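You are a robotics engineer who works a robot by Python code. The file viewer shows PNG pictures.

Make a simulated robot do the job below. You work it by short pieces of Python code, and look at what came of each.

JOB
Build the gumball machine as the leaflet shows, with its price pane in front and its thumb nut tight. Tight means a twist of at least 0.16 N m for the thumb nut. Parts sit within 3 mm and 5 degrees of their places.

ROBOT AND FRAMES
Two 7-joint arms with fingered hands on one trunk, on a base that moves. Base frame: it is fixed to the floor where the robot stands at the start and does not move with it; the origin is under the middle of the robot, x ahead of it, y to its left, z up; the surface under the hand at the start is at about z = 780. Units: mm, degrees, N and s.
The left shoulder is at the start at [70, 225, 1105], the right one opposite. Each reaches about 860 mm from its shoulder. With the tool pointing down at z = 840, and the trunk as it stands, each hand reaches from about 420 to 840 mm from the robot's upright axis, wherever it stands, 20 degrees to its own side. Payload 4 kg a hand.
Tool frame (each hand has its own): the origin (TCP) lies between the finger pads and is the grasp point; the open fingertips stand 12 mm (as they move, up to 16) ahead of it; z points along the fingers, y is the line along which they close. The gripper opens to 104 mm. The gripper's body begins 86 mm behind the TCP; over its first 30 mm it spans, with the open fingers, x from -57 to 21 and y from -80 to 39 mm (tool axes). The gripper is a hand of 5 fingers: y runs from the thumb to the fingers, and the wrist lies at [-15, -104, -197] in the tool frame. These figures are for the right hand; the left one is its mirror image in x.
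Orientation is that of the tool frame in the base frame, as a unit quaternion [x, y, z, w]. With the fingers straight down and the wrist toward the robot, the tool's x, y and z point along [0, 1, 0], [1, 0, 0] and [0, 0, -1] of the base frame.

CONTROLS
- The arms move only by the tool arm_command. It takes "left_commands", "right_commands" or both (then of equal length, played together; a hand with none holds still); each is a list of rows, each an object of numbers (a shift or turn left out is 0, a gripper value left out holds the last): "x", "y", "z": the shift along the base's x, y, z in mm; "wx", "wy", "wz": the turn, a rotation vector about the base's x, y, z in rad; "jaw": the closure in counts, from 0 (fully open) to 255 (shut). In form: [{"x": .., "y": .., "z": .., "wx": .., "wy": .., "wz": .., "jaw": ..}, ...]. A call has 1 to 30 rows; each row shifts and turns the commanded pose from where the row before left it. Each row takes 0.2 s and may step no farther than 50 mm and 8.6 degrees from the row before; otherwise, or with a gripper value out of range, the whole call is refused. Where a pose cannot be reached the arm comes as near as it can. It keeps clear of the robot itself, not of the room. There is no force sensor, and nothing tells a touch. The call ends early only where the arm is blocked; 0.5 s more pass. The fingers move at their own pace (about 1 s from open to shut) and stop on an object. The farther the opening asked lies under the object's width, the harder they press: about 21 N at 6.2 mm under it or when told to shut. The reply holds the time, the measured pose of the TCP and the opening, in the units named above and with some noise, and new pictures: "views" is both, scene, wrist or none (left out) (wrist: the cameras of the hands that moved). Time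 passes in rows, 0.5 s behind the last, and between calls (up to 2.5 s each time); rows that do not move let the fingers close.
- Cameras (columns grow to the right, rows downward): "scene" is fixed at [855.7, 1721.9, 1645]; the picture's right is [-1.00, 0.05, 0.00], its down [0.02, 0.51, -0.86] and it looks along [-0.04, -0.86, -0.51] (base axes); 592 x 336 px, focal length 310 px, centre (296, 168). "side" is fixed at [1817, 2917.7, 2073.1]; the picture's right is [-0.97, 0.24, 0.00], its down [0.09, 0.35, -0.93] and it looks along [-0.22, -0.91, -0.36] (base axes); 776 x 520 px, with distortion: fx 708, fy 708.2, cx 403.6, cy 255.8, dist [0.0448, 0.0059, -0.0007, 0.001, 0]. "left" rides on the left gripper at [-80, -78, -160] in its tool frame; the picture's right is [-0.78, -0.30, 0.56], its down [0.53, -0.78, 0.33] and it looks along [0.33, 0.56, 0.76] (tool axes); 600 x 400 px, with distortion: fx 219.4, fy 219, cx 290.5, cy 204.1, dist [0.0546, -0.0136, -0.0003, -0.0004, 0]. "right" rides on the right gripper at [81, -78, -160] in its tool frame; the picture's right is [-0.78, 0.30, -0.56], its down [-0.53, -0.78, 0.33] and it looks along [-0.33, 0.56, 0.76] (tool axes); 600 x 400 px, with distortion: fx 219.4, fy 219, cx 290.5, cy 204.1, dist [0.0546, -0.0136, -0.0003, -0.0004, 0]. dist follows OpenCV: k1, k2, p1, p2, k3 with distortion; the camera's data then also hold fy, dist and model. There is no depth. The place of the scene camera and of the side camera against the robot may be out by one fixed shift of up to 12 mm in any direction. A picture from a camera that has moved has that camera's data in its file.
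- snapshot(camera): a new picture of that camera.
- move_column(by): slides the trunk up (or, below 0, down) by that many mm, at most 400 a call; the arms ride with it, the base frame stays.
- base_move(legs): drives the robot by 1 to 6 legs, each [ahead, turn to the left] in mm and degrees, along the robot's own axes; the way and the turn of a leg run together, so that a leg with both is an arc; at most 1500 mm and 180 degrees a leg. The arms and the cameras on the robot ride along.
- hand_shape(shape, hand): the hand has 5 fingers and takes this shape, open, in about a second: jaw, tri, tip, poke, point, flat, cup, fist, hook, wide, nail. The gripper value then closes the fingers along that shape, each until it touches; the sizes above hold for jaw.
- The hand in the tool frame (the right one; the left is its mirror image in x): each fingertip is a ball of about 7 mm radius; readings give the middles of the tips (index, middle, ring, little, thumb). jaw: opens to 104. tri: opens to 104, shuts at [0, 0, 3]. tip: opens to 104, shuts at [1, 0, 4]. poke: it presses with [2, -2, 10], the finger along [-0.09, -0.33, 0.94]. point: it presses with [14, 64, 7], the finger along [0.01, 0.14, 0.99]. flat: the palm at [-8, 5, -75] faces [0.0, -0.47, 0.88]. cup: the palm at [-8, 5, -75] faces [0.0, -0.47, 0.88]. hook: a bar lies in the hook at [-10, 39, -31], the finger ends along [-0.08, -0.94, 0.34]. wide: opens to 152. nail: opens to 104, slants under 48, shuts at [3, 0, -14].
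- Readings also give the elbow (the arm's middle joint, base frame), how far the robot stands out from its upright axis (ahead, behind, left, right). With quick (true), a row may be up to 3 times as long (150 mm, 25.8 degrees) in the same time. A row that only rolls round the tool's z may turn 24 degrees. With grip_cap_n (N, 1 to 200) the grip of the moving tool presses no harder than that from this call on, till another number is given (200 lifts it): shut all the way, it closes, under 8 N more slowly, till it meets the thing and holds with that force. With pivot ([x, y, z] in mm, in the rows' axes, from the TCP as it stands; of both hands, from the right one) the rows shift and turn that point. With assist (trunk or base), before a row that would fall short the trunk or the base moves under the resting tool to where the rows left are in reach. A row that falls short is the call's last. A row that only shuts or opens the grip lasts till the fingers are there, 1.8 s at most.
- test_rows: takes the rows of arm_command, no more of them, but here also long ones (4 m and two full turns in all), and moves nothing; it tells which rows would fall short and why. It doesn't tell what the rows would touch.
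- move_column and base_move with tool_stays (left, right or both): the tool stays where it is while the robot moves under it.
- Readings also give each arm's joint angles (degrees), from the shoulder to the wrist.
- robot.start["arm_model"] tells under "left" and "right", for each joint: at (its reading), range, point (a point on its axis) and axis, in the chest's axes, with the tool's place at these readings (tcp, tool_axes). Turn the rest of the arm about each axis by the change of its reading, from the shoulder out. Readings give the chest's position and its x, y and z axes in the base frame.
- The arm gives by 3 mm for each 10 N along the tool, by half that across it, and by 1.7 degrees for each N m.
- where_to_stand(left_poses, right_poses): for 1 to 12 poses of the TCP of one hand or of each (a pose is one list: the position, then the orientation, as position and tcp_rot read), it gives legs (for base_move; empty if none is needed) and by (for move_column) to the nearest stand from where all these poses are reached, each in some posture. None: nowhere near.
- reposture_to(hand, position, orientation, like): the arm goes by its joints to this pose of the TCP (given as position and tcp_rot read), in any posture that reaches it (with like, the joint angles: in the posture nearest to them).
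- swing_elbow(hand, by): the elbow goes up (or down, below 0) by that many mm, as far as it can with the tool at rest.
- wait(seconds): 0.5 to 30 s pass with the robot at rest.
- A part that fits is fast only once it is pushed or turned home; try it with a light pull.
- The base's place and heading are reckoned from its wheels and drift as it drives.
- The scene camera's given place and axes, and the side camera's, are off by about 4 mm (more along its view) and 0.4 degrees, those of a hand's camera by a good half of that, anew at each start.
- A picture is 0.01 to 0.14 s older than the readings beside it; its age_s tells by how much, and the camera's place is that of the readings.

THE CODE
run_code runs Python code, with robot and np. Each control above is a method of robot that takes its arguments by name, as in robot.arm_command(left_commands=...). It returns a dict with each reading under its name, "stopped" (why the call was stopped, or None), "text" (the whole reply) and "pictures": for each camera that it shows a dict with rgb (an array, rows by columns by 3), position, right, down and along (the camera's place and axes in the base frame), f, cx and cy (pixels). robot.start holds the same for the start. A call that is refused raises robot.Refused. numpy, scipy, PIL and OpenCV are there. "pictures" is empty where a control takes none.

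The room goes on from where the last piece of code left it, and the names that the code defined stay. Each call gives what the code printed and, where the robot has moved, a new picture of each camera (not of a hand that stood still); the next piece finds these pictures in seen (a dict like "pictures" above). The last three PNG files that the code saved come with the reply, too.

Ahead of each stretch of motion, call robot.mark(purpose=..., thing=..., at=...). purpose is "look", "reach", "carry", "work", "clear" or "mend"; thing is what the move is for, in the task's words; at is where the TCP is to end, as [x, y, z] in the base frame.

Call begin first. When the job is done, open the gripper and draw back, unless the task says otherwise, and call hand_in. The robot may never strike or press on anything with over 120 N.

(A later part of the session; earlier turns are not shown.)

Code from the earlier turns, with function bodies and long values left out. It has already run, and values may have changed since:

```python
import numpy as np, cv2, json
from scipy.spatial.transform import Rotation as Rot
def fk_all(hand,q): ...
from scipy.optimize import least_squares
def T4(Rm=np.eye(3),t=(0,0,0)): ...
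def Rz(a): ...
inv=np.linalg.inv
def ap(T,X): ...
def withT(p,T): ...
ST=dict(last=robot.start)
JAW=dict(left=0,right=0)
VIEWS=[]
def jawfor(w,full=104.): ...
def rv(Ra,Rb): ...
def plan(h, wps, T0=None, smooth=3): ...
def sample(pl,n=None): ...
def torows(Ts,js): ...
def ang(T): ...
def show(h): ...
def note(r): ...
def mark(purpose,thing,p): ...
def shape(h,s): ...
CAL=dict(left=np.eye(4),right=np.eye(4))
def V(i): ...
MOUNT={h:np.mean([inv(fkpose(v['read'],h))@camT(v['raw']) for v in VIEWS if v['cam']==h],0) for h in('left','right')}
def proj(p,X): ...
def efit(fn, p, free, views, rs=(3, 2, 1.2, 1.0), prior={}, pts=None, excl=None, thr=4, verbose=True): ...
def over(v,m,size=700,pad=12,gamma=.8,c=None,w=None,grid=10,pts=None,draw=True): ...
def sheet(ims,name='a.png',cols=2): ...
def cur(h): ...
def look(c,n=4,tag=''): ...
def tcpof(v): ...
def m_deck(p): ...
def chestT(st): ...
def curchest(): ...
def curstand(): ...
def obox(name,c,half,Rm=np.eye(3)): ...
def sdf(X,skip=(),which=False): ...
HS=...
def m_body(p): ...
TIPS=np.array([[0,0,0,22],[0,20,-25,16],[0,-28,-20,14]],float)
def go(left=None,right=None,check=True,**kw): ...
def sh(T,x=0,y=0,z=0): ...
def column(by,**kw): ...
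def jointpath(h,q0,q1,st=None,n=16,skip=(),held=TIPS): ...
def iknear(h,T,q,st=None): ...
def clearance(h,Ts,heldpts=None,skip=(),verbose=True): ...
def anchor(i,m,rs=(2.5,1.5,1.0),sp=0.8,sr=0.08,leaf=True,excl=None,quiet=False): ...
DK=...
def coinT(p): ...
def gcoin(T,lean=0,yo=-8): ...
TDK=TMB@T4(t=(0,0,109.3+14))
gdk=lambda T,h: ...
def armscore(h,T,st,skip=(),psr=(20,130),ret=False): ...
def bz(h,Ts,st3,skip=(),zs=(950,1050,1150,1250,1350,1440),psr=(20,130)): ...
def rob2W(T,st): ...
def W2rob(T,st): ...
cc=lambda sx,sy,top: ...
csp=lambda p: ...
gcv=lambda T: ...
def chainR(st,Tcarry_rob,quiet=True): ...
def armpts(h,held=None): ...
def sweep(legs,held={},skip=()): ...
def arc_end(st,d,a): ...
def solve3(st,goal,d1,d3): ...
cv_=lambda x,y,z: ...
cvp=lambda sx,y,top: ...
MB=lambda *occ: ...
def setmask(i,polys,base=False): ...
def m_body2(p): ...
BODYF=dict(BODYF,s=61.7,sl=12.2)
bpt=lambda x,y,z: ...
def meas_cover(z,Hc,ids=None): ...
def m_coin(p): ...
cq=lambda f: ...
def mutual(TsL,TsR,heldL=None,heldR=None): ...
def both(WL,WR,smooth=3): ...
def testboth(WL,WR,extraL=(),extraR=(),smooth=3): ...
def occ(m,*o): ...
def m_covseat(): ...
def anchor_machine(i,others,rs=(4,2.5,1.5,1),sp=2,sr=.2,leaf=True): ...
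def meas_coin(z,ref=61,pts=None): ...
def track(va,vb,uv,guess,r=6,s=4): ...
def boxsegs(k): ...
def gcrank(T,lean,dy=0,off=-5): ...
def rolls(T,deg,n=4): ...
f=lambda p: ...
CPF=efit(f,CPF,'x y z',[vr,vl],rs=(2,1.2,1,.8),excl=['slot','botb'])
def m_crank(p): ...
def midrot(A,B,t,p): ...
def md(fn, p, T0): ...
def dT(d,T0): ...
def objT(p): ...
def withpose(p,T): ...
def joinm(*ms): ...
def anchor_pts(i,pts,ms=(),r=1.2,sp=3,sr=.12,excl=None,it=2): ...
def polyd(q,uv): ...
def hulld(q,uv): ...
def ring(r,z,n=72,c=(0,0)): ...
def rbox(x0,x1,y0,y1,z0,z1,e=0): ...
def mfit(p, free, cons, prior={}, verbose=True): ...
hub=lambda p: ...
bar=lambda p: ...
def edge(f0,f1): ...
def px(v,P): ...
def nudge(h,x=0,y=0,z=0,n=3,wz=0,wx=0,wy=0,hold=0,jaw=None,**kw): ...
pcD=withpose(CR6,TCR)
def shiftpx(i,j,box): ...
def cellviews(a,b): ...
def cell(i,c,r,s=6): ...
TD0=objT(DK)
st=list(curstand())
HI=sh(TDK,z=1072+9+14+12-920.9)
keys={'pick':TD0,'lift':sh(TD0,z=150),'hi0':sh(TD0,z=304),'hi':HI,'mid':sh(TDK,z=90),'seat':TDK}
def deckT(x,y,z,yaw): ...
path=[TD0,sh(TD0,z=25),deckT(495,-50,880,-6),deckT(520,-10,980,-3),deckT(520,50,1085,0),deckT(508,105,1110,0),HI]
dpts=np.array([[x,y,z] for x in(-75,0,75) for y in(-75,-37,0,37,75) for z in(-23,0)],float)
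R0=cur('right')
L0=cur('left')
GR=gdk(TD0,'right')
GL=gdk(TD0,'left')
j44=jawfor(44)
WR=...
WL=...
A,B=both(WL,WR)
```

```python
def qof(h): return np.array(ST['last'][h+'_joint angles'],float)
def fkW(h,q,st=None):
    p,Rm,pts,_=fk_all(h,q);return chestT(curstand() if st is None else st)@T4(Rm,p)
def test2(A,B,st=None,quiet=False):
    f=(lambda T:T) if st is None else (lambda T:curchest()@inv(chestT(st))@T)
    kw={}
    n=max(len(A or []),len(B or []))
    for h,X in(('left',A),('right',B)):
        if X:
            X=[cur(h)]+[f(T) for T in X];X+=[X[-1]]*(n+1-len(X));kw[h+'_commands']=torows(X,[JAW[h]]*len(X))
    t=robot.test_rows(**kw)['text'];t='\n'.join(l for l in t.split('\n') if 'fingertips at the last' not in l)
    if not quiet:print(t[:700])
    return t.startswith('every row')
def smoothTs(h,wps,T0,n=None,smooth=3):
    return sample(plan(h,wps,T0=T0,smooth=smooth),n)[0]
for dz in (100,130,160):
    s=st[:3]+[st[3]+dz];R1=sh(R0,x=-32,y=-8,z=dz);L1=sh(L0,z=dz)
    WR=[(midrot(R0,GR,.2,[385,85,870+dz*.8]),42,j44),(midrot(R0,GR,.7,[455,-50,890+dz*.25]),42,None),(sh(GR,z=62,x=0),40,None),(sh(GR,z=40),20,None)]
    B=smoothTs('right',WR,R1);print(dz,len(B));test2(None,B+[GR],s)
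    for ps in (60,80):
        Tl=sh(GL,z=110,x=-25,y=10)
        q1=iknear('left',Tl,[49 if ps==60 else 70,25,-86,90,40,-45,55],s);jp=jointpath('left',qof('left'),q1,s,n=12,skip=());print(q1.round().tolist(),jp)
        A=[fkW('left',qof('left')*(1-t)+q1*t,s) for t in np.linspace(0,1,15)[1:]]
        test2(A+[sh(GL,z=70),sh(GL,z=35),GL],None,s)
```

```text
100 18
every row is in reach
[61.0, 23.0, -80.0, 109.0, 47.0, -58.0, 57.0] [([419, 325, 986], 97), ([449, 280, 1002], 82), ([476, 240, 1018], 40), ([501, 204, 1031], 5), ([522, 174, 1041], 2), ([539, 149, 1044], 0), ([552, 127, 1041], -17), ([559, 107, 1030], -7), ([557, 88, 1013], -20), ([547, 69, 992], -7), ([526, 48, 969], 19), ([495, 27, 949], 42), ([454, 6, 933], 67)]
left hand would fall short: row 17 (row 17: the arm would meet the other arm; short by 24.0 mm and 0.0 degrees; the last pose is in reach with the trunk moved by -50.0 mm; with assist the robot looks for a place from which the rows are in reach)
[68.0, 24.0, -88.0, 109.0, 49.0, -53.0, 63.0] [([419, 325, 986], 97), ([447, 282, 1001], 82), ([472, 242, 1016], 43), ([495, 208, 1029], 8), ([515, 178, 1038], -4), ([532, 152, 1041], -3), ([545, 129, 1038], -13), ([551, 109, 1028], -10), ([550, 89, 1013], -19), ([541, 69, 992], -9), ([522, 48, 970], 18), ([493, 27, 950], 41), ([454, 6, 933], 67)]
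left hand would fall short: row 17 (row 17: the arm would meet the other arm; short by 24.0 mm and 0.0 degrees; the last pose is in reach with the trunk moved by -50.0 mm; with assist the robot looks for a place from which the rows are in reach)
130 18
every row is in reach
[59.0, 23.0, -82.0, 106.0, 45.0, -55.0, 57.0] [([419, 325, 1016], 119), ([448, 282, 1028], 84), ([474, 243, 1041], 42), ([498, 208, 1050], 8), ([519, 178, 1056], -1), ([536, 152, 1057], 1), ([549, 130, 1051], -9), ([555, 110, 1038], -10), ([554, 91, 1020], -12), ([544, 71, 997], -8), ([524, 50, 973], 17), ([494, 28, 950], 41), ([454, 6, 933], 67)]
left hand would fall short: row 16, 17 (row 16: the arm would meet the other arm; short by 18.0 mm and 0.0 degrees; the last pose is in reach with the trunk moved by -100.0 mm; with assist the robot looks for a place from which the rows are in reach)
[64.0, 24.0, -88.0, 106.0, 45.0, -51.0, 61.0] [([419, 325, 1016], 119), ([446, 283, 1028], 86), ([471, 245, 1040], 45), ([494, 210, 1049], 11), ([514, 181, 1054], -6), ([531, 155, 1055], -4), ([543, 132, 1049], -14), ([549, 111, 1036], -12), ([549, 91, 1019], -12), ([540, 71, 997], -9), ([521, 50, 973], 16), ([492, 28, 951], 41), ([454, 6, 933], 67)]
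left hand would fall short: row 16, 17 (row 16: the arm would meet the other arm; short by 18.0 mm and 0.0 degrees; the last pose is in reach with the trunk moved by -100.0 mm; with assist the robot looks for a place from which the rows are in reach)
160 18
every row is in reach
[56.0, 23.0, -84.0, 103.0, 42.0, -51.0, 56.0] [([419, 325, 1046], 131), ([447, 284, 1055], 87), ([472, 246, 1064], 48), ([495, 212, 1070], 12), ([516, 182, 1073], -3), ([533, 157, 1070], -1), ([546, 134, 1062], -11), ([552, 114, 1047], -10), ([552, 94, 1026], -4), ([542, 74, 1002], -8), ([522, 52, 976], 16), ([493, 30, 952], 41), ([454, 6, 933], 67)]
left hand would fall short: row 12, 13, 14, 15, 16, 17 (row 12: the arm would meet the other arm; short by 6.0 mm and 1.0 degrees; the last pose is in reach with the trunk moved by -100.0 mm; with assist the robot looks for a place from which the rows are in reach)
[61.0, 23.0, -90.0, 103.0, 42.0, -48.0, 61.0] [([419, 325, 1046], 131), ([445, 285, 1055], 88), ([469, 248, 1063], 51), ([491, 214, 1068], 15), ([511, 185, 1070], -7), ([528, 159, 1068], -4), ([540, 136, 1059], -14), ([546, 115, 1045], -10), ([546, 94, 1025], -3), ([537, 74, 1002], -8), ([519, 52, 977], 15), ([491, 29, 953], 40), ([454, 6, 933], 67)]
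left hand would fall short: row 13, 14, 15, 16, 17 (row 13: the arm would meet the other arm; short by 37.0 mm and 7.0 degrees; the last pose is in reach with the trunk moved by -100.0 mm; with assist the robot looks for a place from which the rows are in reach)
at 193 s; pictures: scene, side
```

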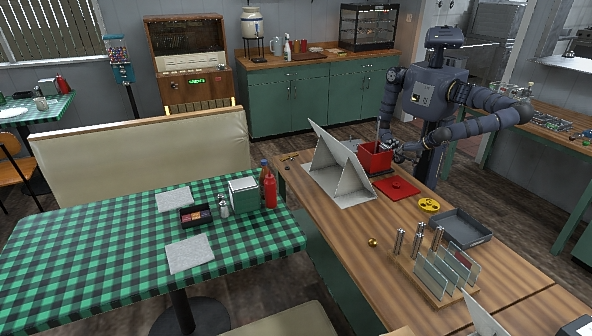

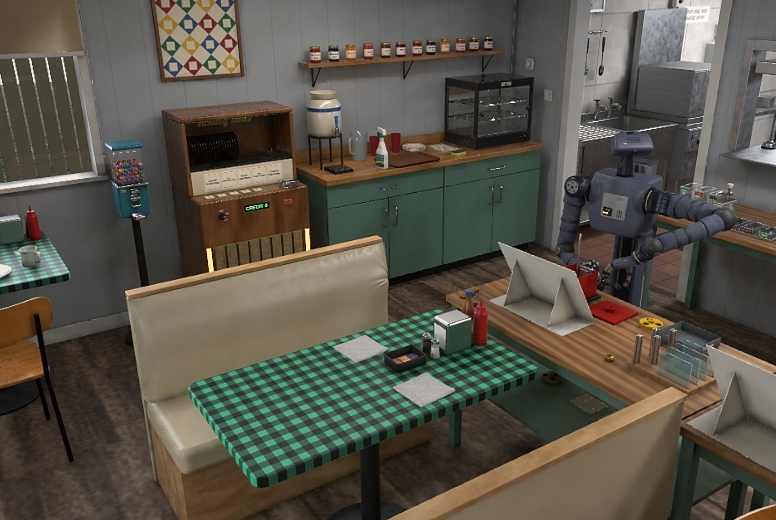

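```python
def bentpath(h,q0,q1,Ps,st,w=.15):
    # joint interpolation, with the shoulder and elbow bent so that the TCP follows Ps (list of points, first = start)
    n=len(Ps)-1;out=[];qs=[]
    d=np.r_[0,np.cumsum(np.linalg.norm(np.diff(Ps,axis=0),axis=1))];d/=d[-1]
    for P,t in zip(Ps[1:],d[1:]):
        qn=np.array(q0)*(1-t)+np.array(q1)*t
        so=least_squares(lambda x:np.r_[fkW(h,np.r_[x,qn[4:]],st)[:3,3]-P,w*(x-qn[:4])],qn[:4])
        q=np.r_[so.x,qn[4:]];T=fkW(h,q,st);T[:3,3]=P;out.append(T);qs.append(q.round().astype(int).tolist())
    return out,qs
for dz in (100,130):
    s=st[:3]+[st[3]+dz];R1=sh(R0,x=-32,y=-8,z=dz);L1=sh(L0,z=dz)
    WR=[(midrot(R0,GR,.2,[385,85,870+dz*.8]),42,j44),(midrot(R0,GR,.7,[455,-50,890+dz*.25]),42,None),(sh(GR,z=62,x=0),40,None),(sh(GR,z=40),20,None)]
    Tl=sh(GL,z=100,x=-30,y=15);q1=iknear('left',Tl,[55,25,-86,100,42,-50,55],s)
    Ps=[T[:3,3] for T in smoothTs('left',[(T4(t=[400,250,895+dz]),30,None),(T4(t=[392,130,890+dz]),30,None),(T4(t=Tl[:3,3]),30,None)],T4(t=L1[:3,3]),n=17)]
    A,qs=bentpath('left',qof('left'),q1,np.array(Ps),s);print(qs[::3])
    A=[L1]+A+[sh(GL,z=78,x=-14,y=6),sh(GL,z=56,x=-3),sh(GL,z=44),sh(GL,z=40)]
    B=smoothTs('right',WR,R1,n=18);B+=[B[-1]]*(len(A)-len(B))
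    test2(A+[GL],B+[GR],s);print(mutual(A,B));clearance('left',A,TIPS[:,:3]+[0,12,0]);clearance('right',B,TIPS[:,:3])
    print([ang(T).round().astype(int).tolist() for T in A[::2]])
    print([round(np.degrees(np.linalg.norm(rv(a[:3,:3],b[:3,:3]))),1) for a,b in zip(A,A[1:])])
```

```text
[[105, 68, -121, 108, -48, 38, 120], [95, 73, -118, 118, -30, 21, 108], [85, 69, -113, 126, -11, 1, 96], [76, 58, -105, 131, 8, -17, 84], [68, 43, -95, 125, 27, -37, 71], [62, 26, -84, 111, 45, -54, 60]]
every row is in reach
[120, 120, 121, 125, 127, 126, 123, 121, 119, 118, 117, 114, 108, 100, 91, 83, 78, 78, 63, 53, 52, 52]
hand [144, 142, 136, 126, 114, 101, 88, 77, 69, 64, 59, 50, 44, 46, 55, 56, 57, 59, 54, 46, 38, 36]
held [113, 110, 103, 97, 95, 91, 82, 78, 78, 83, 87, 76, 70, 71, 73, 81, 83, 79, 56, 34, 23, 19]
hand [57, 57, 62, 76, 87, 93, 100, 110, 109, 103, 95, 88, 82, 75, 70, 65, 58, 50, 46, 46, 46, 46]
held [70, 69, 69, 71, 67, 70, 77, 89, 100, 90, 81, 73, 66, 59, 52, 45, 34, 23, 18, 18, 18, 18]
[[-61, 8, 0], [-59, 15, -2], [-53, 26, -6], [-48, 31, -11], [-44, 31, -15], [-40, 28, -18], [-35, 22, -19], [-30, 12, -19], [-24, 2, -20], [-23, 0, -20], [-23, 0, -20]]
[np.float64(2.2), np.float64(5.8), np.float64(7.1), np.float64(6.1), np.float64(5.0), np.float64(4.1), np.float64(3.4), np.float64(2.8), np.float64(2.4), np.float64(2.5), np.float64(3.2), np.float64(3.7), np.float64(4.2), np.float64(4.8), np.float64(5.5), np.float64(4.7), np.float64(1.8), np.float64(0.0), np.float64(0.0), np.float64(0.0), np.float64(0.0)]
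[[105, 68, -121, 108, -48, 38, 120], [95, 73, -118, 118, -31, 21, 108], [84, 68, -112, 126, -12, 2, 95], [74, 57, -104, 129, 6, -16, 82], [65, 42, -94, 122, 25, -35, 69], [58, 26, -84, 109, 42, -52, 58]]
every row is in reach
[120, 120, 120, 123, 125, 124, 121, 119, 118, 118, 116, 113, 107, 99, 91, 83, 78, 78, 63, 53, 52, 52]
hand [147, 144, 137, 124, 111, 97, 84, 73, 67, 61, 55, 47, 44, 47, 55, 60, 58, 59, 54, 46, 38, 36]
held [135, 132, 121, 109, 99, 89, 81, 79, 81, 86, 91, 95, 86, 82, 80, 84, 84, 79, 56, 34, 23, 19]
hand [76, 75, 78, 87, 91, 97, 104, 113, 123, 115, 105, 96, 88, 80, 73, 67, 58, 50, 46, 46, 46, 46]
held [95, 93, 91, 87, 85, 83, 87, 96, 108, 102, 91, 81, 72, 64, 55, 46, 34, 23, 18, 18, 18, 18]
[[-61, 8, 0], [-59, 15, -1], [-54, 26, -5], [-50, 31, -10], [-46, 32, -14], [-42, 29, -17], [-36, 22, -18], [-30, 13, -19], [-24, 2, -20], [-23, 0, -20], [-23, 0, -20]]
[np.float64(2.1), np.float64(5.6), np.float64(6.9), np.float64(5.8), np.float64(4.7), np.float64(3.9), np.float64(3.2), np.float64(2.6), np.float64(2.3), np.float64(2.7), np.float64(3.7), np.float64(4.1), np.float64(4.5), np.float64(5.1), np.float64(5.8), np.float64(4.8), np.float64(1.9), np.float64(0.0), np.float64(0.0), np.float64(0.0), np.float64(0.0)]
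at 193 s; pictures: scene, side
```

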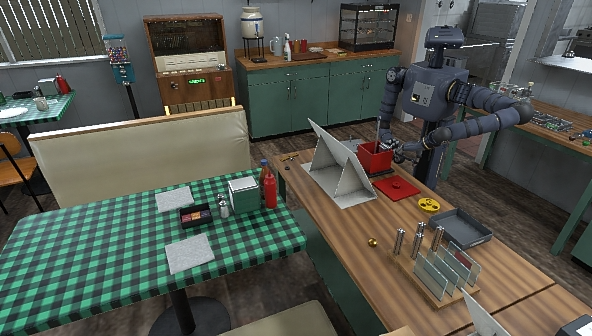

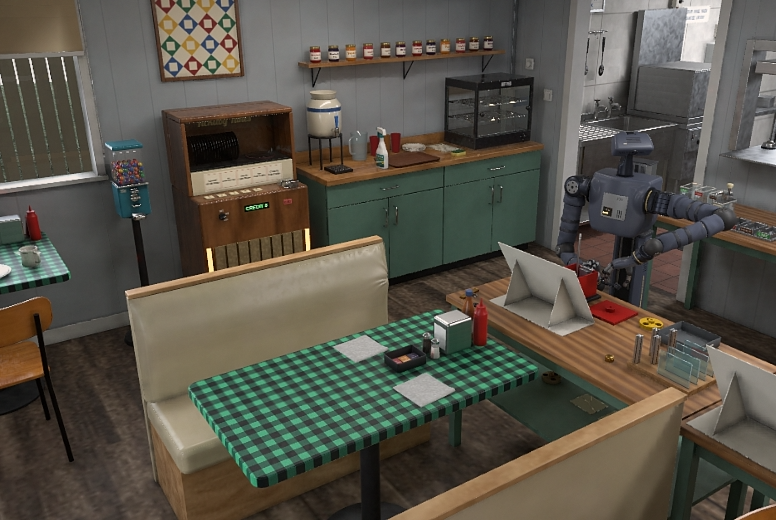

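```python
def playTs(A=None,B=None,jA=None,jB=None,hold=0,check=True,**kw):
    # A,B: lists of W poses after the current one
    n=max(len(A or []),len(B or []));rows={}
    for h,X,j in(('left',A,jA),('right',B,jB)):
        if X:
            X=[cur(h)]+list(X);X+=[X[-1]]*(n+1+hold-len(X))
            js=[JAW[h]]*len(X) if j is None else [JAW[h]]+list(j)+[j[-1]]*(len(X)-1-len(j));rows[h]=torows(X,js)
    if check:
        t=robot.test_rows(**{h+'_commands':rows[h] for h in rows})['text']
        if not t.startswith('every row'): raise RuntimeError('not moved: '+t[:700])
    r=note(robot.arm_command(**{h+'_commands':rows[h] for h in rows},**kw))
    for h,X in(('left',A),('right',B)):
        if X: JAW[h]=rows[h][-1]['jaw'];show(h);T=cur(h);print('   err',T[:3,3]-X[-1][:3,3],np.degrees(rv(X[-1][:3,:3],T[:3,:3])))
    return r
R0=cur('right')
mark('clear','crank',sh(R0,x=-32,y=-8,z=130))
playTs(None,[R0,R0,sh(R0,x=-5,y=-1),sh(R0,x=-18,y=-4),sh(R0,x=-32,y=-8)],jB=[jawfor(22),jawfor(32),jawfor(34)])
b=look('left',6,'crank done');a=look('right',6,'crank done');VIEWS[b['id']]['fix']=VIEWS[81]['fix'].copy()
mm=joinm(m_coin(CPF),m_crank(pcD),m_body(BODYF))
sheet([over(V(b['id']),mm,c=(318,122),w=70),over(V(a['id']),mm,c=(275,250),w=110,gamma=.6,draw=False)])
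```

```text
right W [376.  159.9 873.7] ypr [24.2 98.1  1.5] w 32.7 q [3.3, 7.3, -66.1, 86.8, -136.8, -72.7, 124.4] elbow [ 148.3 -218.6  810.6]
   err [ 0.9  0.1 -0.2] [-0.  -0.1 -0.1]
view 88 left crank done
view 89 right crank done
at 196 s; pictures: scene, right, side, a.png
```

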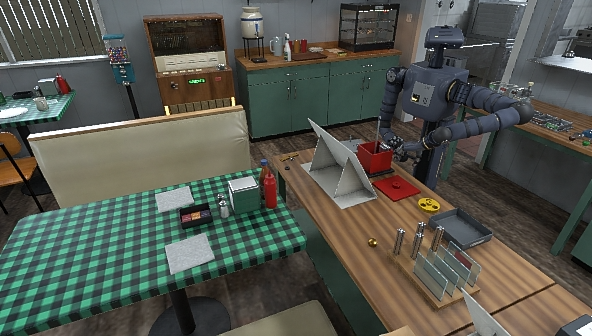

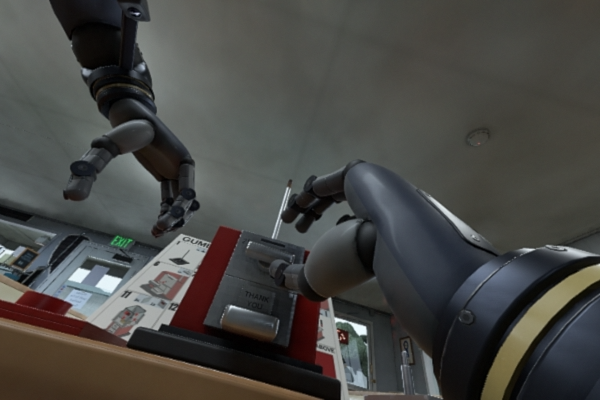

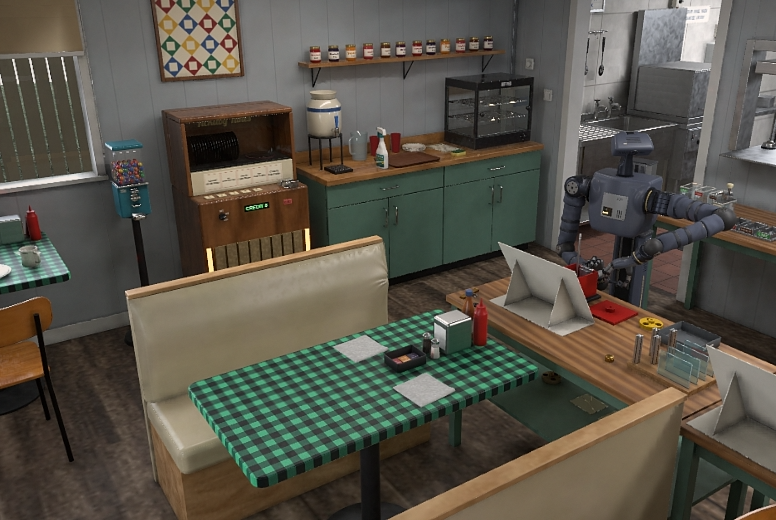

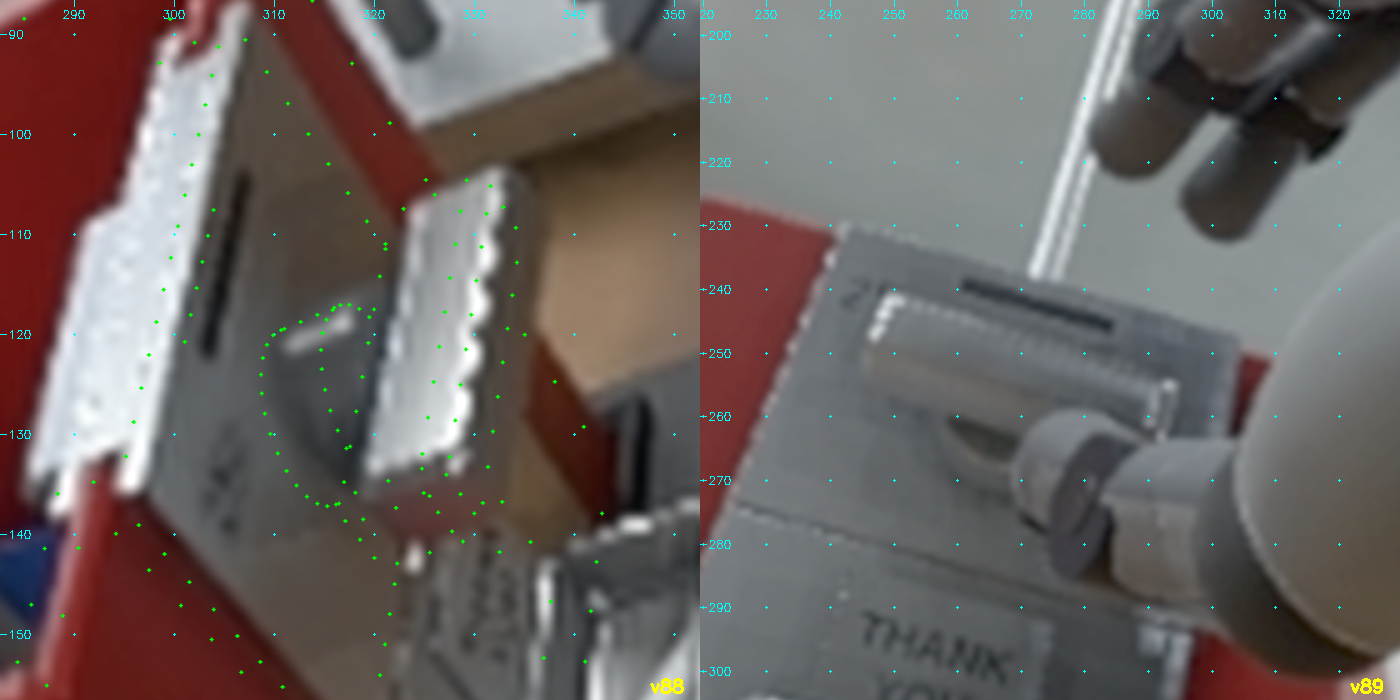

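```python
mark('reach','deck',GR)
column(130)
shape('left','tri')
s=list(curstand());R1=cur('right');L1=cur('left');dz=130
WR=[(midrot(R0,GR,.2,[385,85,870+dz*.8]),42,j44),(midrot(R0,GR,.7,[455,-50,890+dz*.25]),42,None),(sh(GR,z=62,x=0),40,None),(sh(GR,z=40),20,None)]
Tl=sh(GL,z=100,x=-30,y=15);q1=iknear('left',Tl,[55,25,-86,100,42,-50,55],s)
Ps=[T[:3,3] for T in smoothTs('left',[(T4(t=[400,250,895+dz]),30,None),(T4(t=[392,130,890+dz]),30,None),(T4(t=Tl[:3,3]),30,None)],T4(t=L1[:3,3]),n=16)]
A,qs=bentpath('left',qof('left'),q1,np.array(Ps),s)
A=A[:-1]+[sh(A[-1],z=-6,x=4,y=-3),sh(GL,z=72,x=-11,y=5),sh(GL,z=52,x=-3),sh(GL,z=40)]
B=smoothTs('right',WR,R1,n=18)[1:]
clearance('left',A,TIPS[:,:3]+[0,12,0]);print(mutual(A,B+[B[-1]]))
playTs(A,B,jA=[j44],jB=[j44])
a=look('right',4,'deck pre R');b=look('left',4,'deck pre L');ia,ib=a['id'],b['id']
sheet([over(V(ib),m_deck(DK),pad=20),over(V(ia),m_deck(DK),pad=20)])
```

```text
column [   1.9    5.4   12.1 1267. ] [-763.0, 177.0]
left tri 97.4 [[-7.8, 54.5, 3.5], [8.6, 59.0, 3.8], [24.8, -6.6, -53.0], [37.0, -9.0, -56.5], [-0.2, -58.6, 2.0]]
hand [145, 137, 123, 108, 93, 80, 70, 63, 58, 50, 44, 46, 54, 60, 58, 57, 53, 43, 36]
held [132, 121, 108, 97, 87, 80, 79, 83, 89, 94, 88, 82, 80, 84, 85, 73, 50, 30, 19]
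[119, 119, 121, 122, 119, 114, 111, 108, 105, 101, 96, 88, 78, 68, 66, 66, 59, 52, 52]
left W [479.3  -4.  862.1] ypr [-23.4  -0.1 -19.9] w 44.0 q [85.3, 10.5, -125.2, 93.5, 34.0, -23.9, 97.5] elbow [ 332.   350.4 1224.4]
   err [ 0.   0.5 -0.9] [ 0.2  0.  -0.2]
right W [ 463.8 -106.5  863.1] ypr [ 6.7  0.2 20. ] w 42.1 q [7.6, 59.1, -41.2, 124.3, 20.6, -50.6, 72.8] elbow [ 209.3 -464.5 1087.6]
   err [-0.7  0.3  0.1] [-0.  -0.2 -0.1]
view 90 right deck pre R
view 91 left deck pre L
at 203 s; pictures: scene, right, left, side, a.png
```

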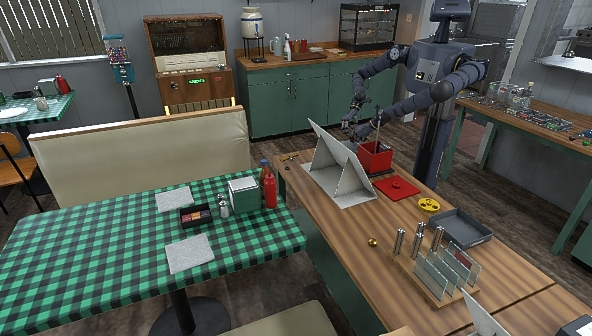

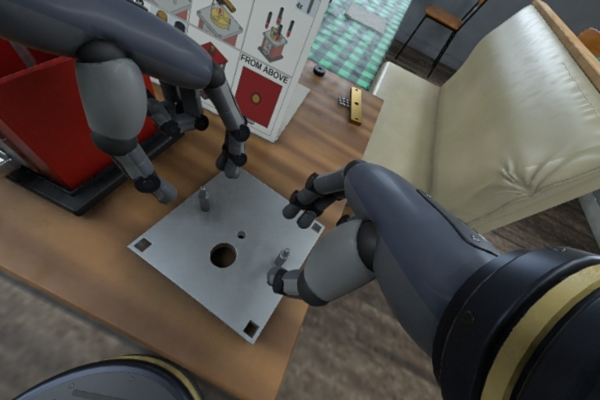

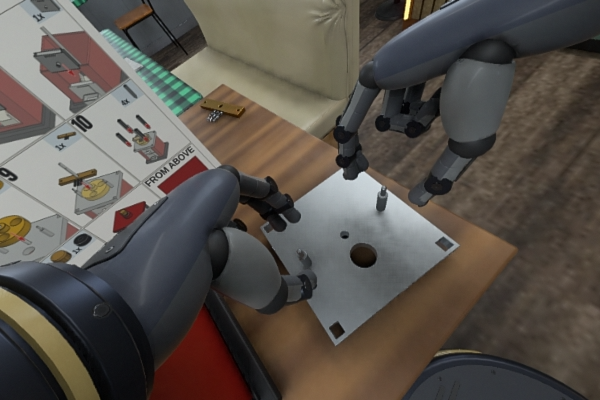

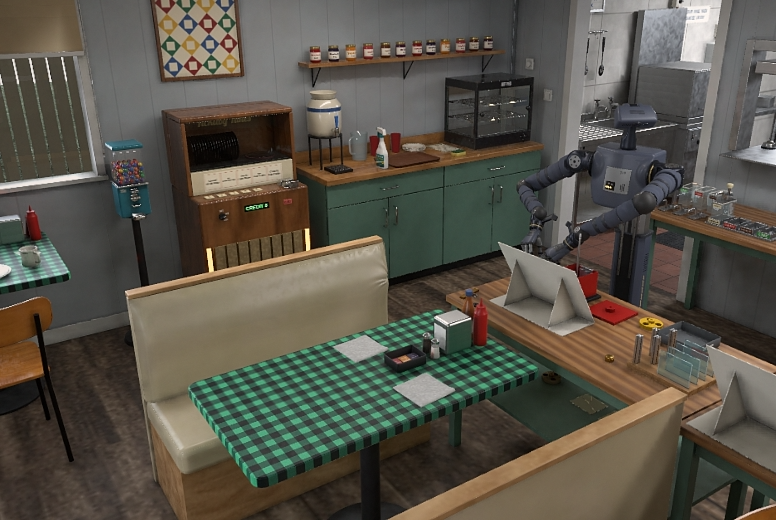

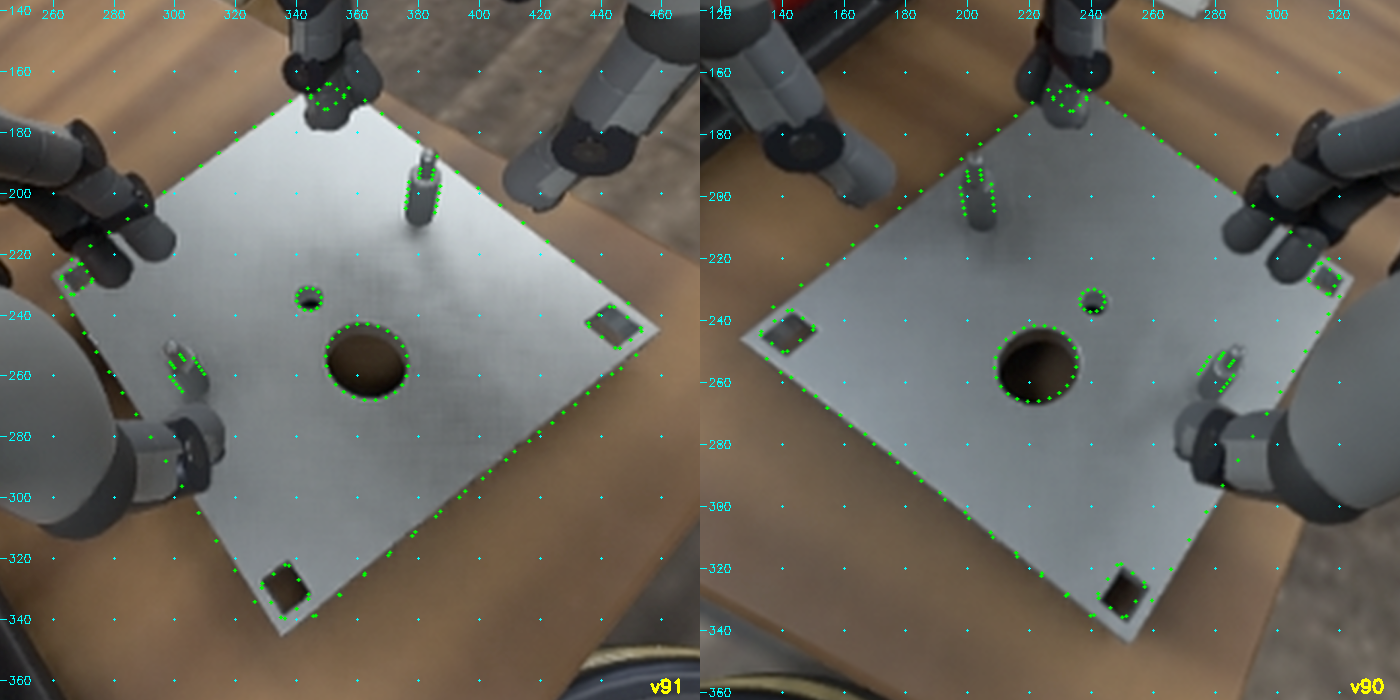

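```python
setmask(90,[[(0,0),(260,0),(255,185),(150,215),(80,150)]],base=True);setmask(91,[[(330,0),(600,0),(500,160),(420,212),(400,200),(400,140),(370,182),(332,182)]],base=True)
for i in(90,91): anchor(i,[],rs=(2,),sp=1.5,sr=.1)
DK2=efit(m_deck,DK,'x y z yaw a r0 hx r1 s sw py pr',[V(90),V(91)],rs=(2,1.2,1),excl=['pin'],prior=dict(z=1))
for i in(90,91): anchor(i,m_deck(DK2),rs=(1.2,1),sp=1.5,sr=.05,leaf=False,excl=['pin'])
for h,i in(('right',90),('left',91)): print(h,tcpof(V(i))[:3,3],cur(h)[:3,3],'to go',gdk(objT(DK2),h)[:3,3]-tcpof(V(i))[:3,3])
p0=ap(objT(DK2),[0,51.7,25]);p1=ap(objT(DK2),[0,-51.7,25])
sheet([over(V(91),m_deck(DK2),c=px(V(91),p1),w=44),over(V(90),m_deck(DK2),c=px(V(90),p0),w=44),over(V(91),m_deck(DK2),c=(352,245),w=60),over(V(90),m_deck(DK2),c=(250,328),w=40)])
```

```text
anchor 90 n [] 41 shift W [-0.06, 0.59, 0.39] rot [0.02, -0.01, -0.01] med 0.02
anchor 91 n [] 108 shift W [-1.33, 0.94, 2.06] rot [0.07, 0.0, -0.08] med 0.03
x=471.85(0.07) y=-56.24(0.04) z=802.51(0.17) yaw=-8.20(0.03) a=149.46(0.14) r0=4.59(0.10) hx=-28.94(0.09) r1=13.24(0.06) s=65.91(0.07) sw=10.69(0.09) py=51.93(0.08) pr=4.90(0.06)
   n/medres: [(90, 128, 0.13), (91, 139, 0.11)]
anchor 90 n [128] 0 shift W [0.16, -0.02, -0.03] rot [-0.02, -0.02, 0.0] med 0.1
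anchor 91 n [139] 0 shift W [0.08, 0.08, 0.07] rot [-0.01, 0.03, -0.01] med 0.12
right [ 463.8 -105.9  863.4] [ 463.8 -106.5  863.1] to go [  0.6  -1.5 -40.9]
left [478.1  -3.2 864.3] [479.3  -4.  862.1] to go [  1.1  -1.9 -41.8]
at 203 s; pictures: a.png
```

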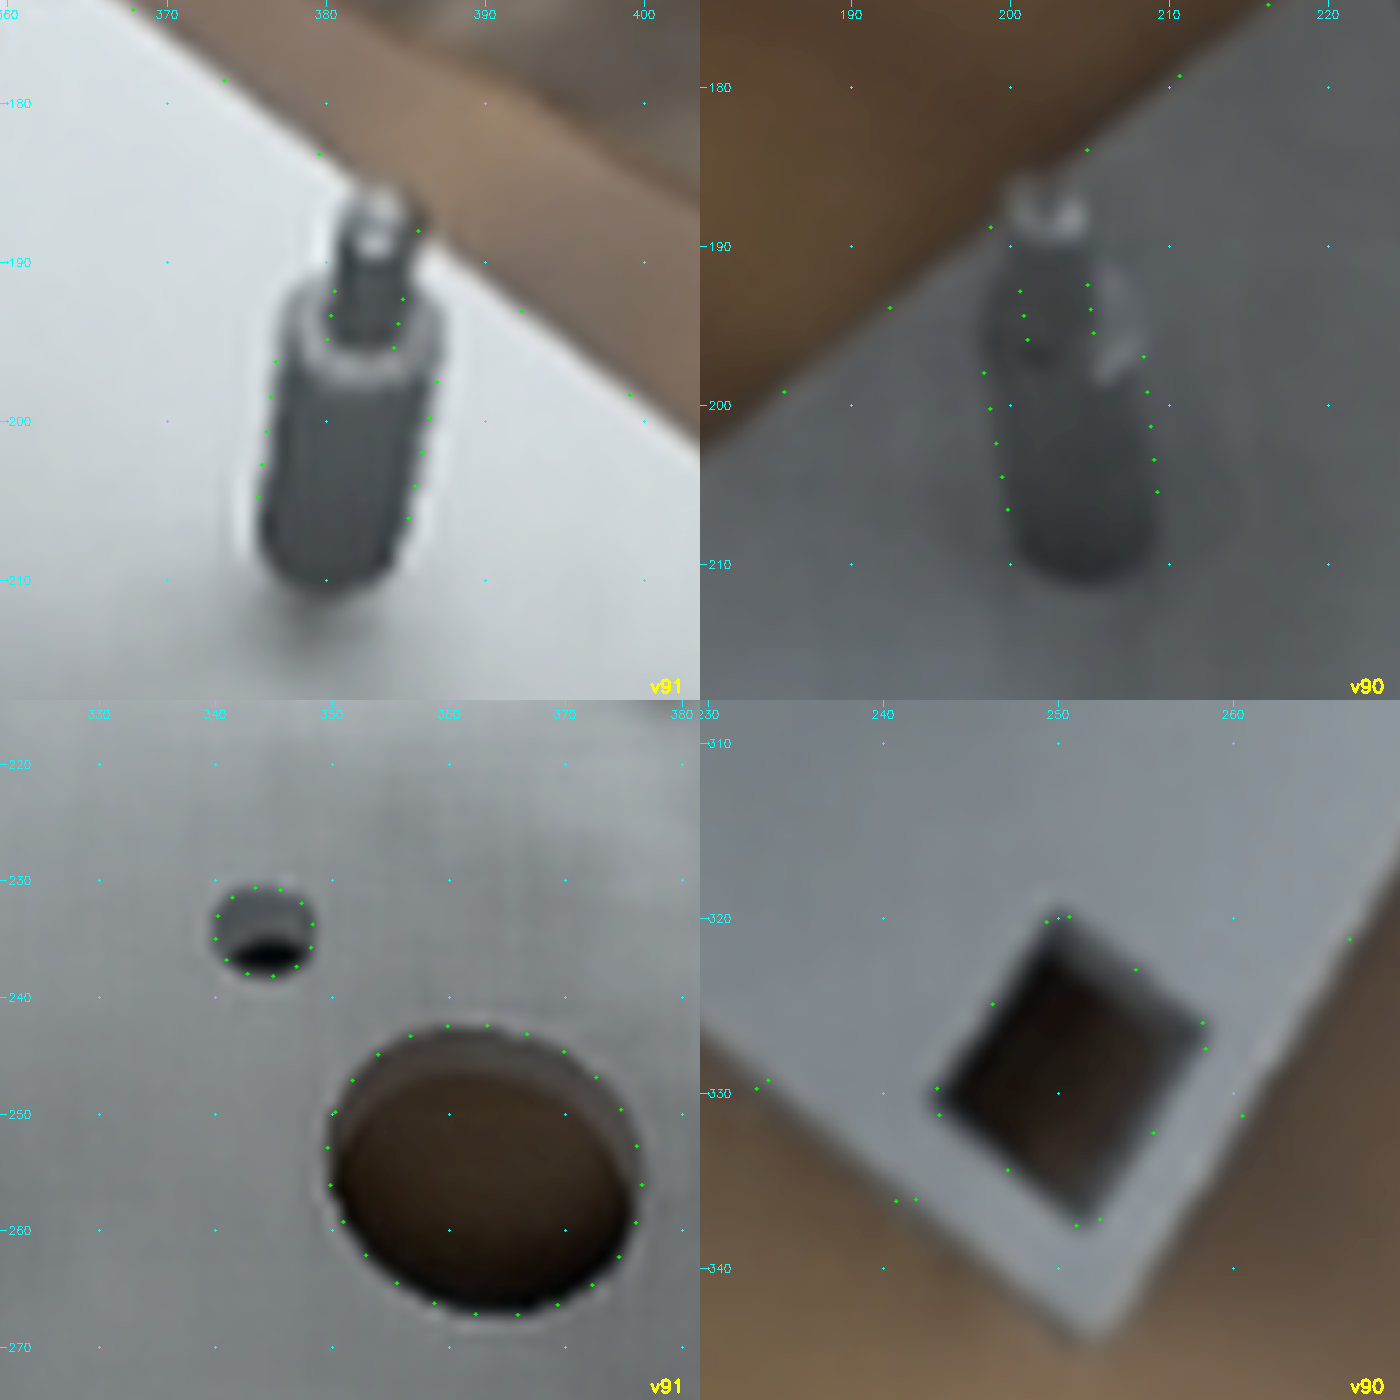

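```python
DK2['ph']=28
TD0=objT(DK2)
tg={h:gdk(TD0,h)@inv(tcpof(V(i)))@cur(h) for h,i in(('right',90),('left',91))}
mark('reach','deck',tg['right'])
go(left=[(tg['left'],14,jawfor(30))],right=[(tg['right'],14,jawfor(30))],smooth=2)
r=note(robot.arm_command(left_commands=[dict(jaw=255)],right_commands=[dict(jaw=255)],grip_cap_n=18));JAW['left']=JAW['right']=255;show('left');show('right');print(r['left_fingertips'],r['right_fingertips'])
a=look('right',4,'deck gripped R');b=look('left',4,'deck gripped L');ia,ib=a['id'],b['id']
sheet([over(V(ib),m_deck(DK2),pad=20),over(V(ia),m_deck(DK2),pad=20)])
```

```text
left W [481.7  -7.8 820.9] ypr [-23.1  -0.  -19.8] w 28.9 q [76.8, 10.3, -121.8, 87.2, 32.0, -23.9, 92.3] elbow [ 323.5  345.9 1177.7]
   err [ 1.3 -1.9  0.6] [ 0.1 -0.   0.2] rows 4
right W [ 464.9 -109.3  820.5] ypr [ 6.8  0.2 20. ] w 29.1 q [5.1, 56.0, -42.5, 117.8, 16.5, -45.0, 72.0] elbow [ 204.2 -453.1 1072.8]
   err [ 0.5 -1.3 -1.7] [ 0.1 -0.2 -0. ] rows 4
left W [481.5  -7.9 820.5] ypr [-23.   -0.  -19.9] w 2.2 q [76.6, 10.3, -121.7, 87.1, 31.8, -24.0, 92.3] elbow [ 320.9  344.1 1175.2]
right W [ 464.9 -109.1  820.6] ypr [ 6.8  0.2 20. ] w 0.3 q [5.1, 55.9, -42.5, 117.9, 16.4, -45.2, 72.1] elbow [ 201.7 -454.4 1068.7]
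[[-6.3, 2.0, 2.7], [8.0, 8.3, 4.0], [24.7, -7.9, -61.0], [36.4, -7.1, -66.3], [-0.7, -9.5, 1.8]] [[9.3, 2.7, 3.9], [-9.1, 8.1, 4.0], [-25.1, -6.7, -60.9], [-35.5, -7.9, -66.9], [0.3, -8.8, 2.4]]
view 92 right deck gripped R
view 93 left deck gripped L
at 206 s; pictures: scene, right, left, side, a.png
```

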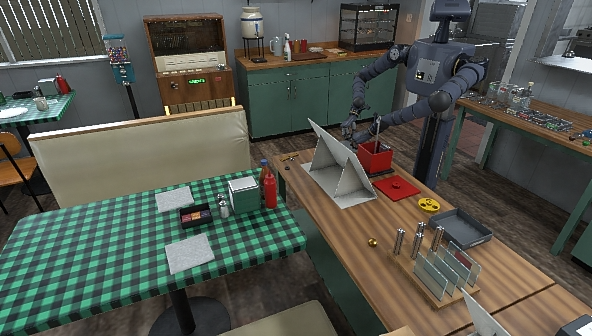

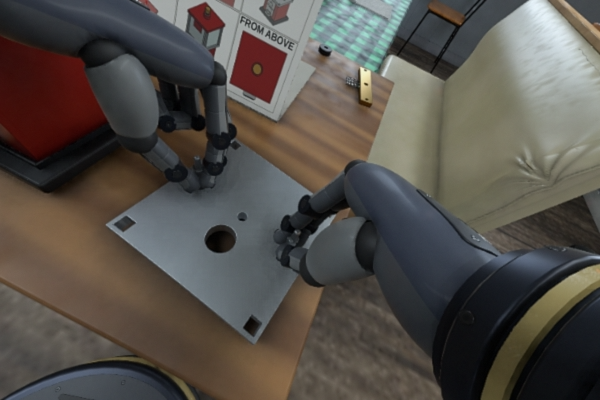

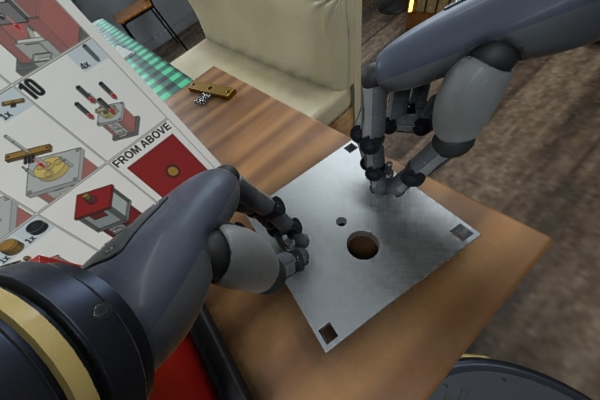

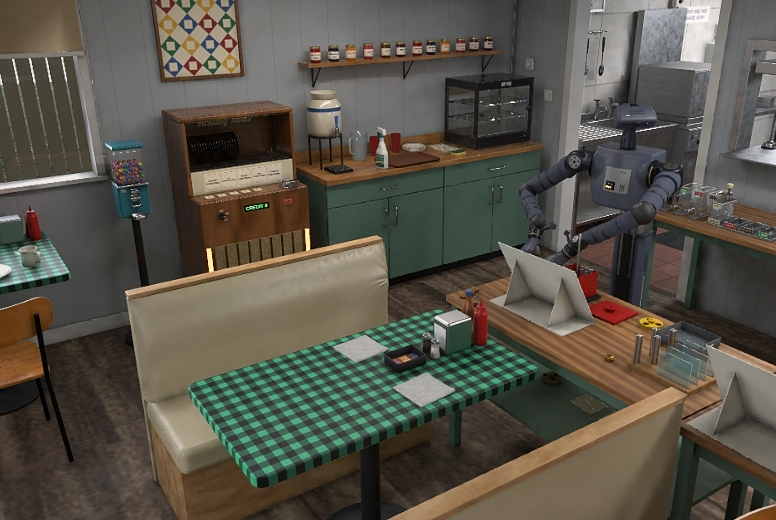

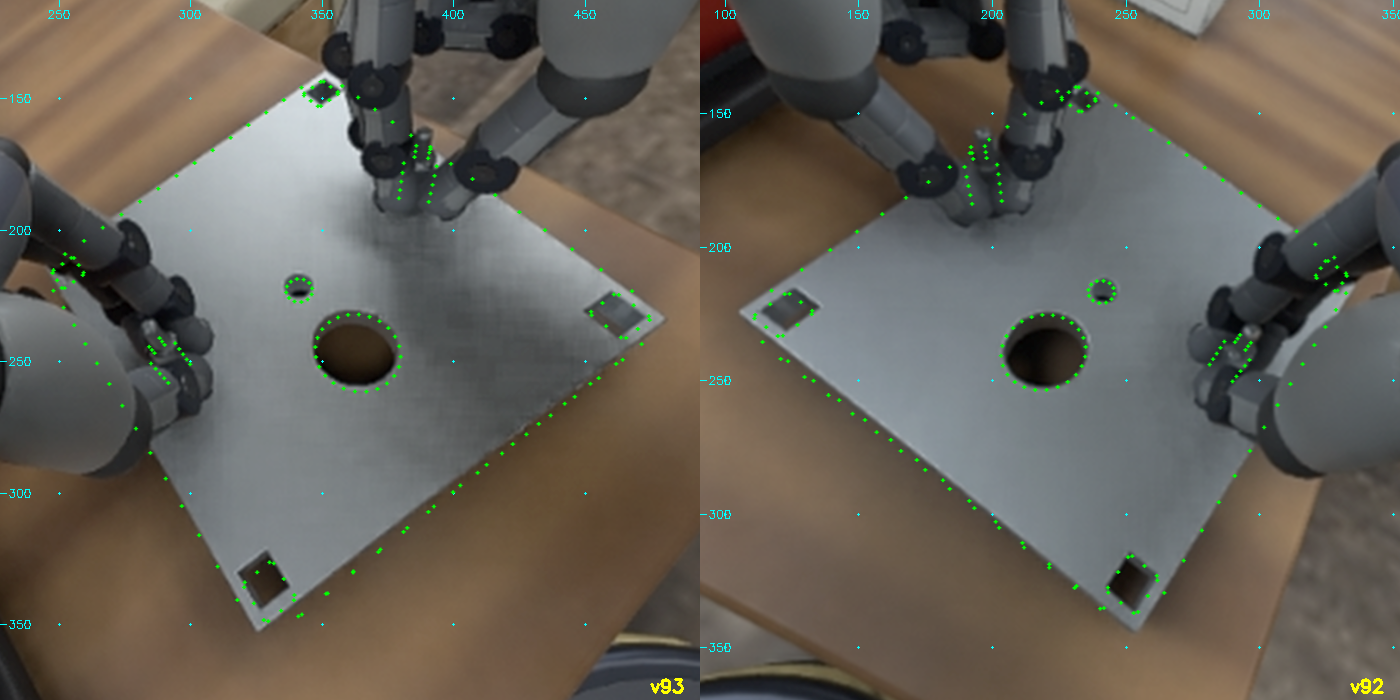

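```python
def dmask(i):
    if VIEWS[i]['cam']=='right': setmask(i,[[(0,0),(245,0),(245,135),(225,160),(218,195),(180,198),(90,130),(0,80)],[(268,222),(300,190),(330,200),(330,290),(272,272)]],base=True)
    else: setmask(i,[[(345,0),(600,0),(490,150),(400,202),(366,200),(357,160),(357,140)],[(255,200),(300,210),(314,240),(312,275),(260,300)]],base=True)
def deckfit(ids,T,leaf=True,free='dx dy dz ax ay az',rs=(4,2,1.2,1),sp=1.5):
    for i in ids:
        dmask(i)
        if leaf: anchor(i,[],rs=(2,),sp=sp,sr=.1)
    p=efit(m_deck,withpose(DK2,T),free,[V(i) for i in ids],rs=rs,excl=['pin','post']);return p
p=deckfit([92,93],TD0);TD=objT(p);print(TD[:3,3],Rot.from_matrix(TD[:3,:3]).as_euler('ZYX',degrees=True))
def deckpath(Tfrom,wps,n=None,smooth=3):
    Ds=smoothTs('right',wps,Tfrom,n=n,smooth=smooth)[1:];L,R=cur('left'),cur('right')
    return Ds,[D@inv(Tfrom)@L for D in Ds],[D@inv(Tfrom)@R for D in Ds]
HOV=deckT(494.2,82,1109,-.1)
W1=[(sh(TD,z=22),9,None),(deckT(495,-50,880,-6),28,None),(deckT(520,-15,980,-3),34,None),(deckT(515,35,1090,0),34,None),(HOV,22,None)]
Ds,A,B=deckpath(TD,W1);print(len(Ds));test2(A+[sh(A[-1],y=92),sh(A[-1],y=92,z=-100),sh(A[-1],y=92,z=-190)],B+[sh(B[-1],y=92),sh(B[-1],y=92,z=-100),sh(B[-1],y=92,z=-190)])
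print([round(sdf(ap(T,dpts),('deck','deckposts')).min()) for T in Ds]);clearance('left',A,skip=('deck','deckposts'))
for h,X in(('left',A),('right',B)):
    v=withT(V(93 if h=='left' else 92),X[-1]@MOUNT[h]@CAL[h]);print(h,v['position'],proj(v,np.array([[494.2,174.3,1072],[494.2,174.3,950],[431.5,237,907],[557,237,907]])).round())
```

```text
anchor 92 n [] 22 shift W [0.22, 0.03, 0.57] rot [0.01, 0.02, -0.01] med 0.03
anchor 93 n [] 82 shift W [-0.85, 1.14, 1.52] rot [0.03, -0.01, -0.03] med 0.03
dx=1.43(0.04) dy=-0.51(0.05) dz=-0.00(0.08) ax=0.09(0.10) ay=-0.05(0.08) az=-0.75(0.04)
   n/medres: [(92, 114, 0.13), (93, 120, 0.18)]
[473.3 -56.7 802.5] [-9.  -0.   0.1]
16
every row is in reach
[2, 8, 18, 36, 61, 74, 66, 60, 70, 90, 83, 68, 51, 32, 22, 20]
hand [22, 25, 30, 35, 44, 39, 36, 36, 43, 47, 58, 64, 70, 70, 72, 73]
held [0, 0, 0, 0, 0, 0, 0, 0, 0, 0, 0, 0, 0, 0, 0, 0]
left [ 415.1  128.7 1302.8] [[273. 288.]
 [299. 302.]
 [294. 372.]
 [257. 295.]]
right [ 409.4   30.1 1303.3] [[175. 183.]
 [189. 227.]
 [130. 242.]
 [192. 194.]]
at 206 s; pictures: scene, side
```

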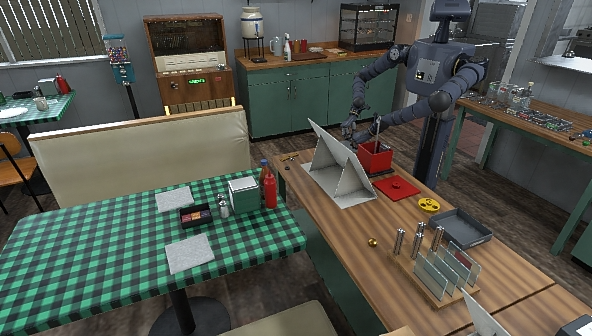

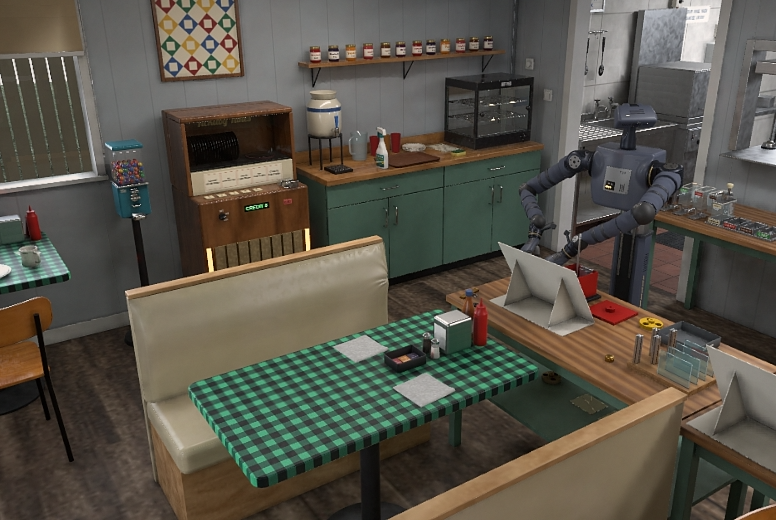

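```python
HOV=deckT(580,174.3,1105,-.1)
W1=[(sh(TD,z=22),9,None),(deckT(503,-50,880,-6),28,None),(deckT(555,-10,975,-3),36,None),(deckT(582,75,1075,0),36,None),(deckT(584,140,1103,0),30,None),(HOV,22,None)]
Ds,A,B=deckpath(TD,W1);print(len(Ds));ok=test2(A+[sh(A[-1],x=-86),sh(A[-1],x=-86,z=-100),sh(A[-1],x=-86,z=-190)],B+[sh(B[-1],x=-86),sh(B[-1],x=-86,z=-100),sh(B[-1],x=-86,z=-190)])
c1=[round(sdf(ap(T,dpts),('deck','deckposts')).min()) for T in Ds];print(c1);c2=clearance('left',A,skip=('deck','deckposts'))
for h,X in(('left',A),('right',B)):
    v=withT(V(93 if h=='left' else 92),X[-1]@MOUNT[h]@CAL[h]);print(h,v['position'],proj(v,np.array([[494.2,174.3,1072],[494.2,174.3,950],[431.5,237,907],[431.5,112,907]])).round())
if ok and c2[:,0].min()>18:
    mark('carry','deck',gdk(TDK,'right'))
    playTs(A,B)
    a=look('right',6,'deck behind rod R');b=look('left',6,'deck behind rod L');ia,ib=a['id'],b['id']
```

```text
18
every row is in reach
[2, 8, 18, 34, 57, 75, 66, 56, 58, 72, 61, 40, 19, 10, 12, 18, 13, 13]
hand [22, 25, 30, 34, 42, 32, 28, 27, 36, 44, 55, 54, 62, 73, 85, 98, 106, 109]
held [0, 0, 0, 0, 0, 0, 0, 0, 0, 0, 0, 0, 0, 0, 0, 0, 0, 0]
left [ 500.9  221.  1298.8] [[409. 310.]
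 [392. 319.]
 [389. 400.]
 [464. 339.]]
right [ 495.2  122.4 1299.3] [[173. 300.]
 [189. 313.]
 [118. 331.]
 [191. 394.]]
left W [ 579.4  224.  1123.9] ypr [-14.2  -0.1 -20.3] w 0.1 q [109.8, 39.2, -112.3, 88.5, 111.7, -40.1, 22.4] elbow [ 230.2  483.2 1347.2]
   err [-1.2  0.1  1. ] [-0.3  0.1 -0.1]
right W [ 580.5  121.9 1125.4] ypr [15.4 -0.2 20. ] w 0.0 q [65.5, 20.0, -49.3, 99.3, 45.5, -88.0, 61.4] elbow [ 419.7 -235.1 1145. ]
   err [0.7 0.6 2.2] [ 0.   0.4 -0.1]
view 94 right deck behind rod R
view 95 left deck behind rod L
at 211 s; pictures: scene, right, left, side
```

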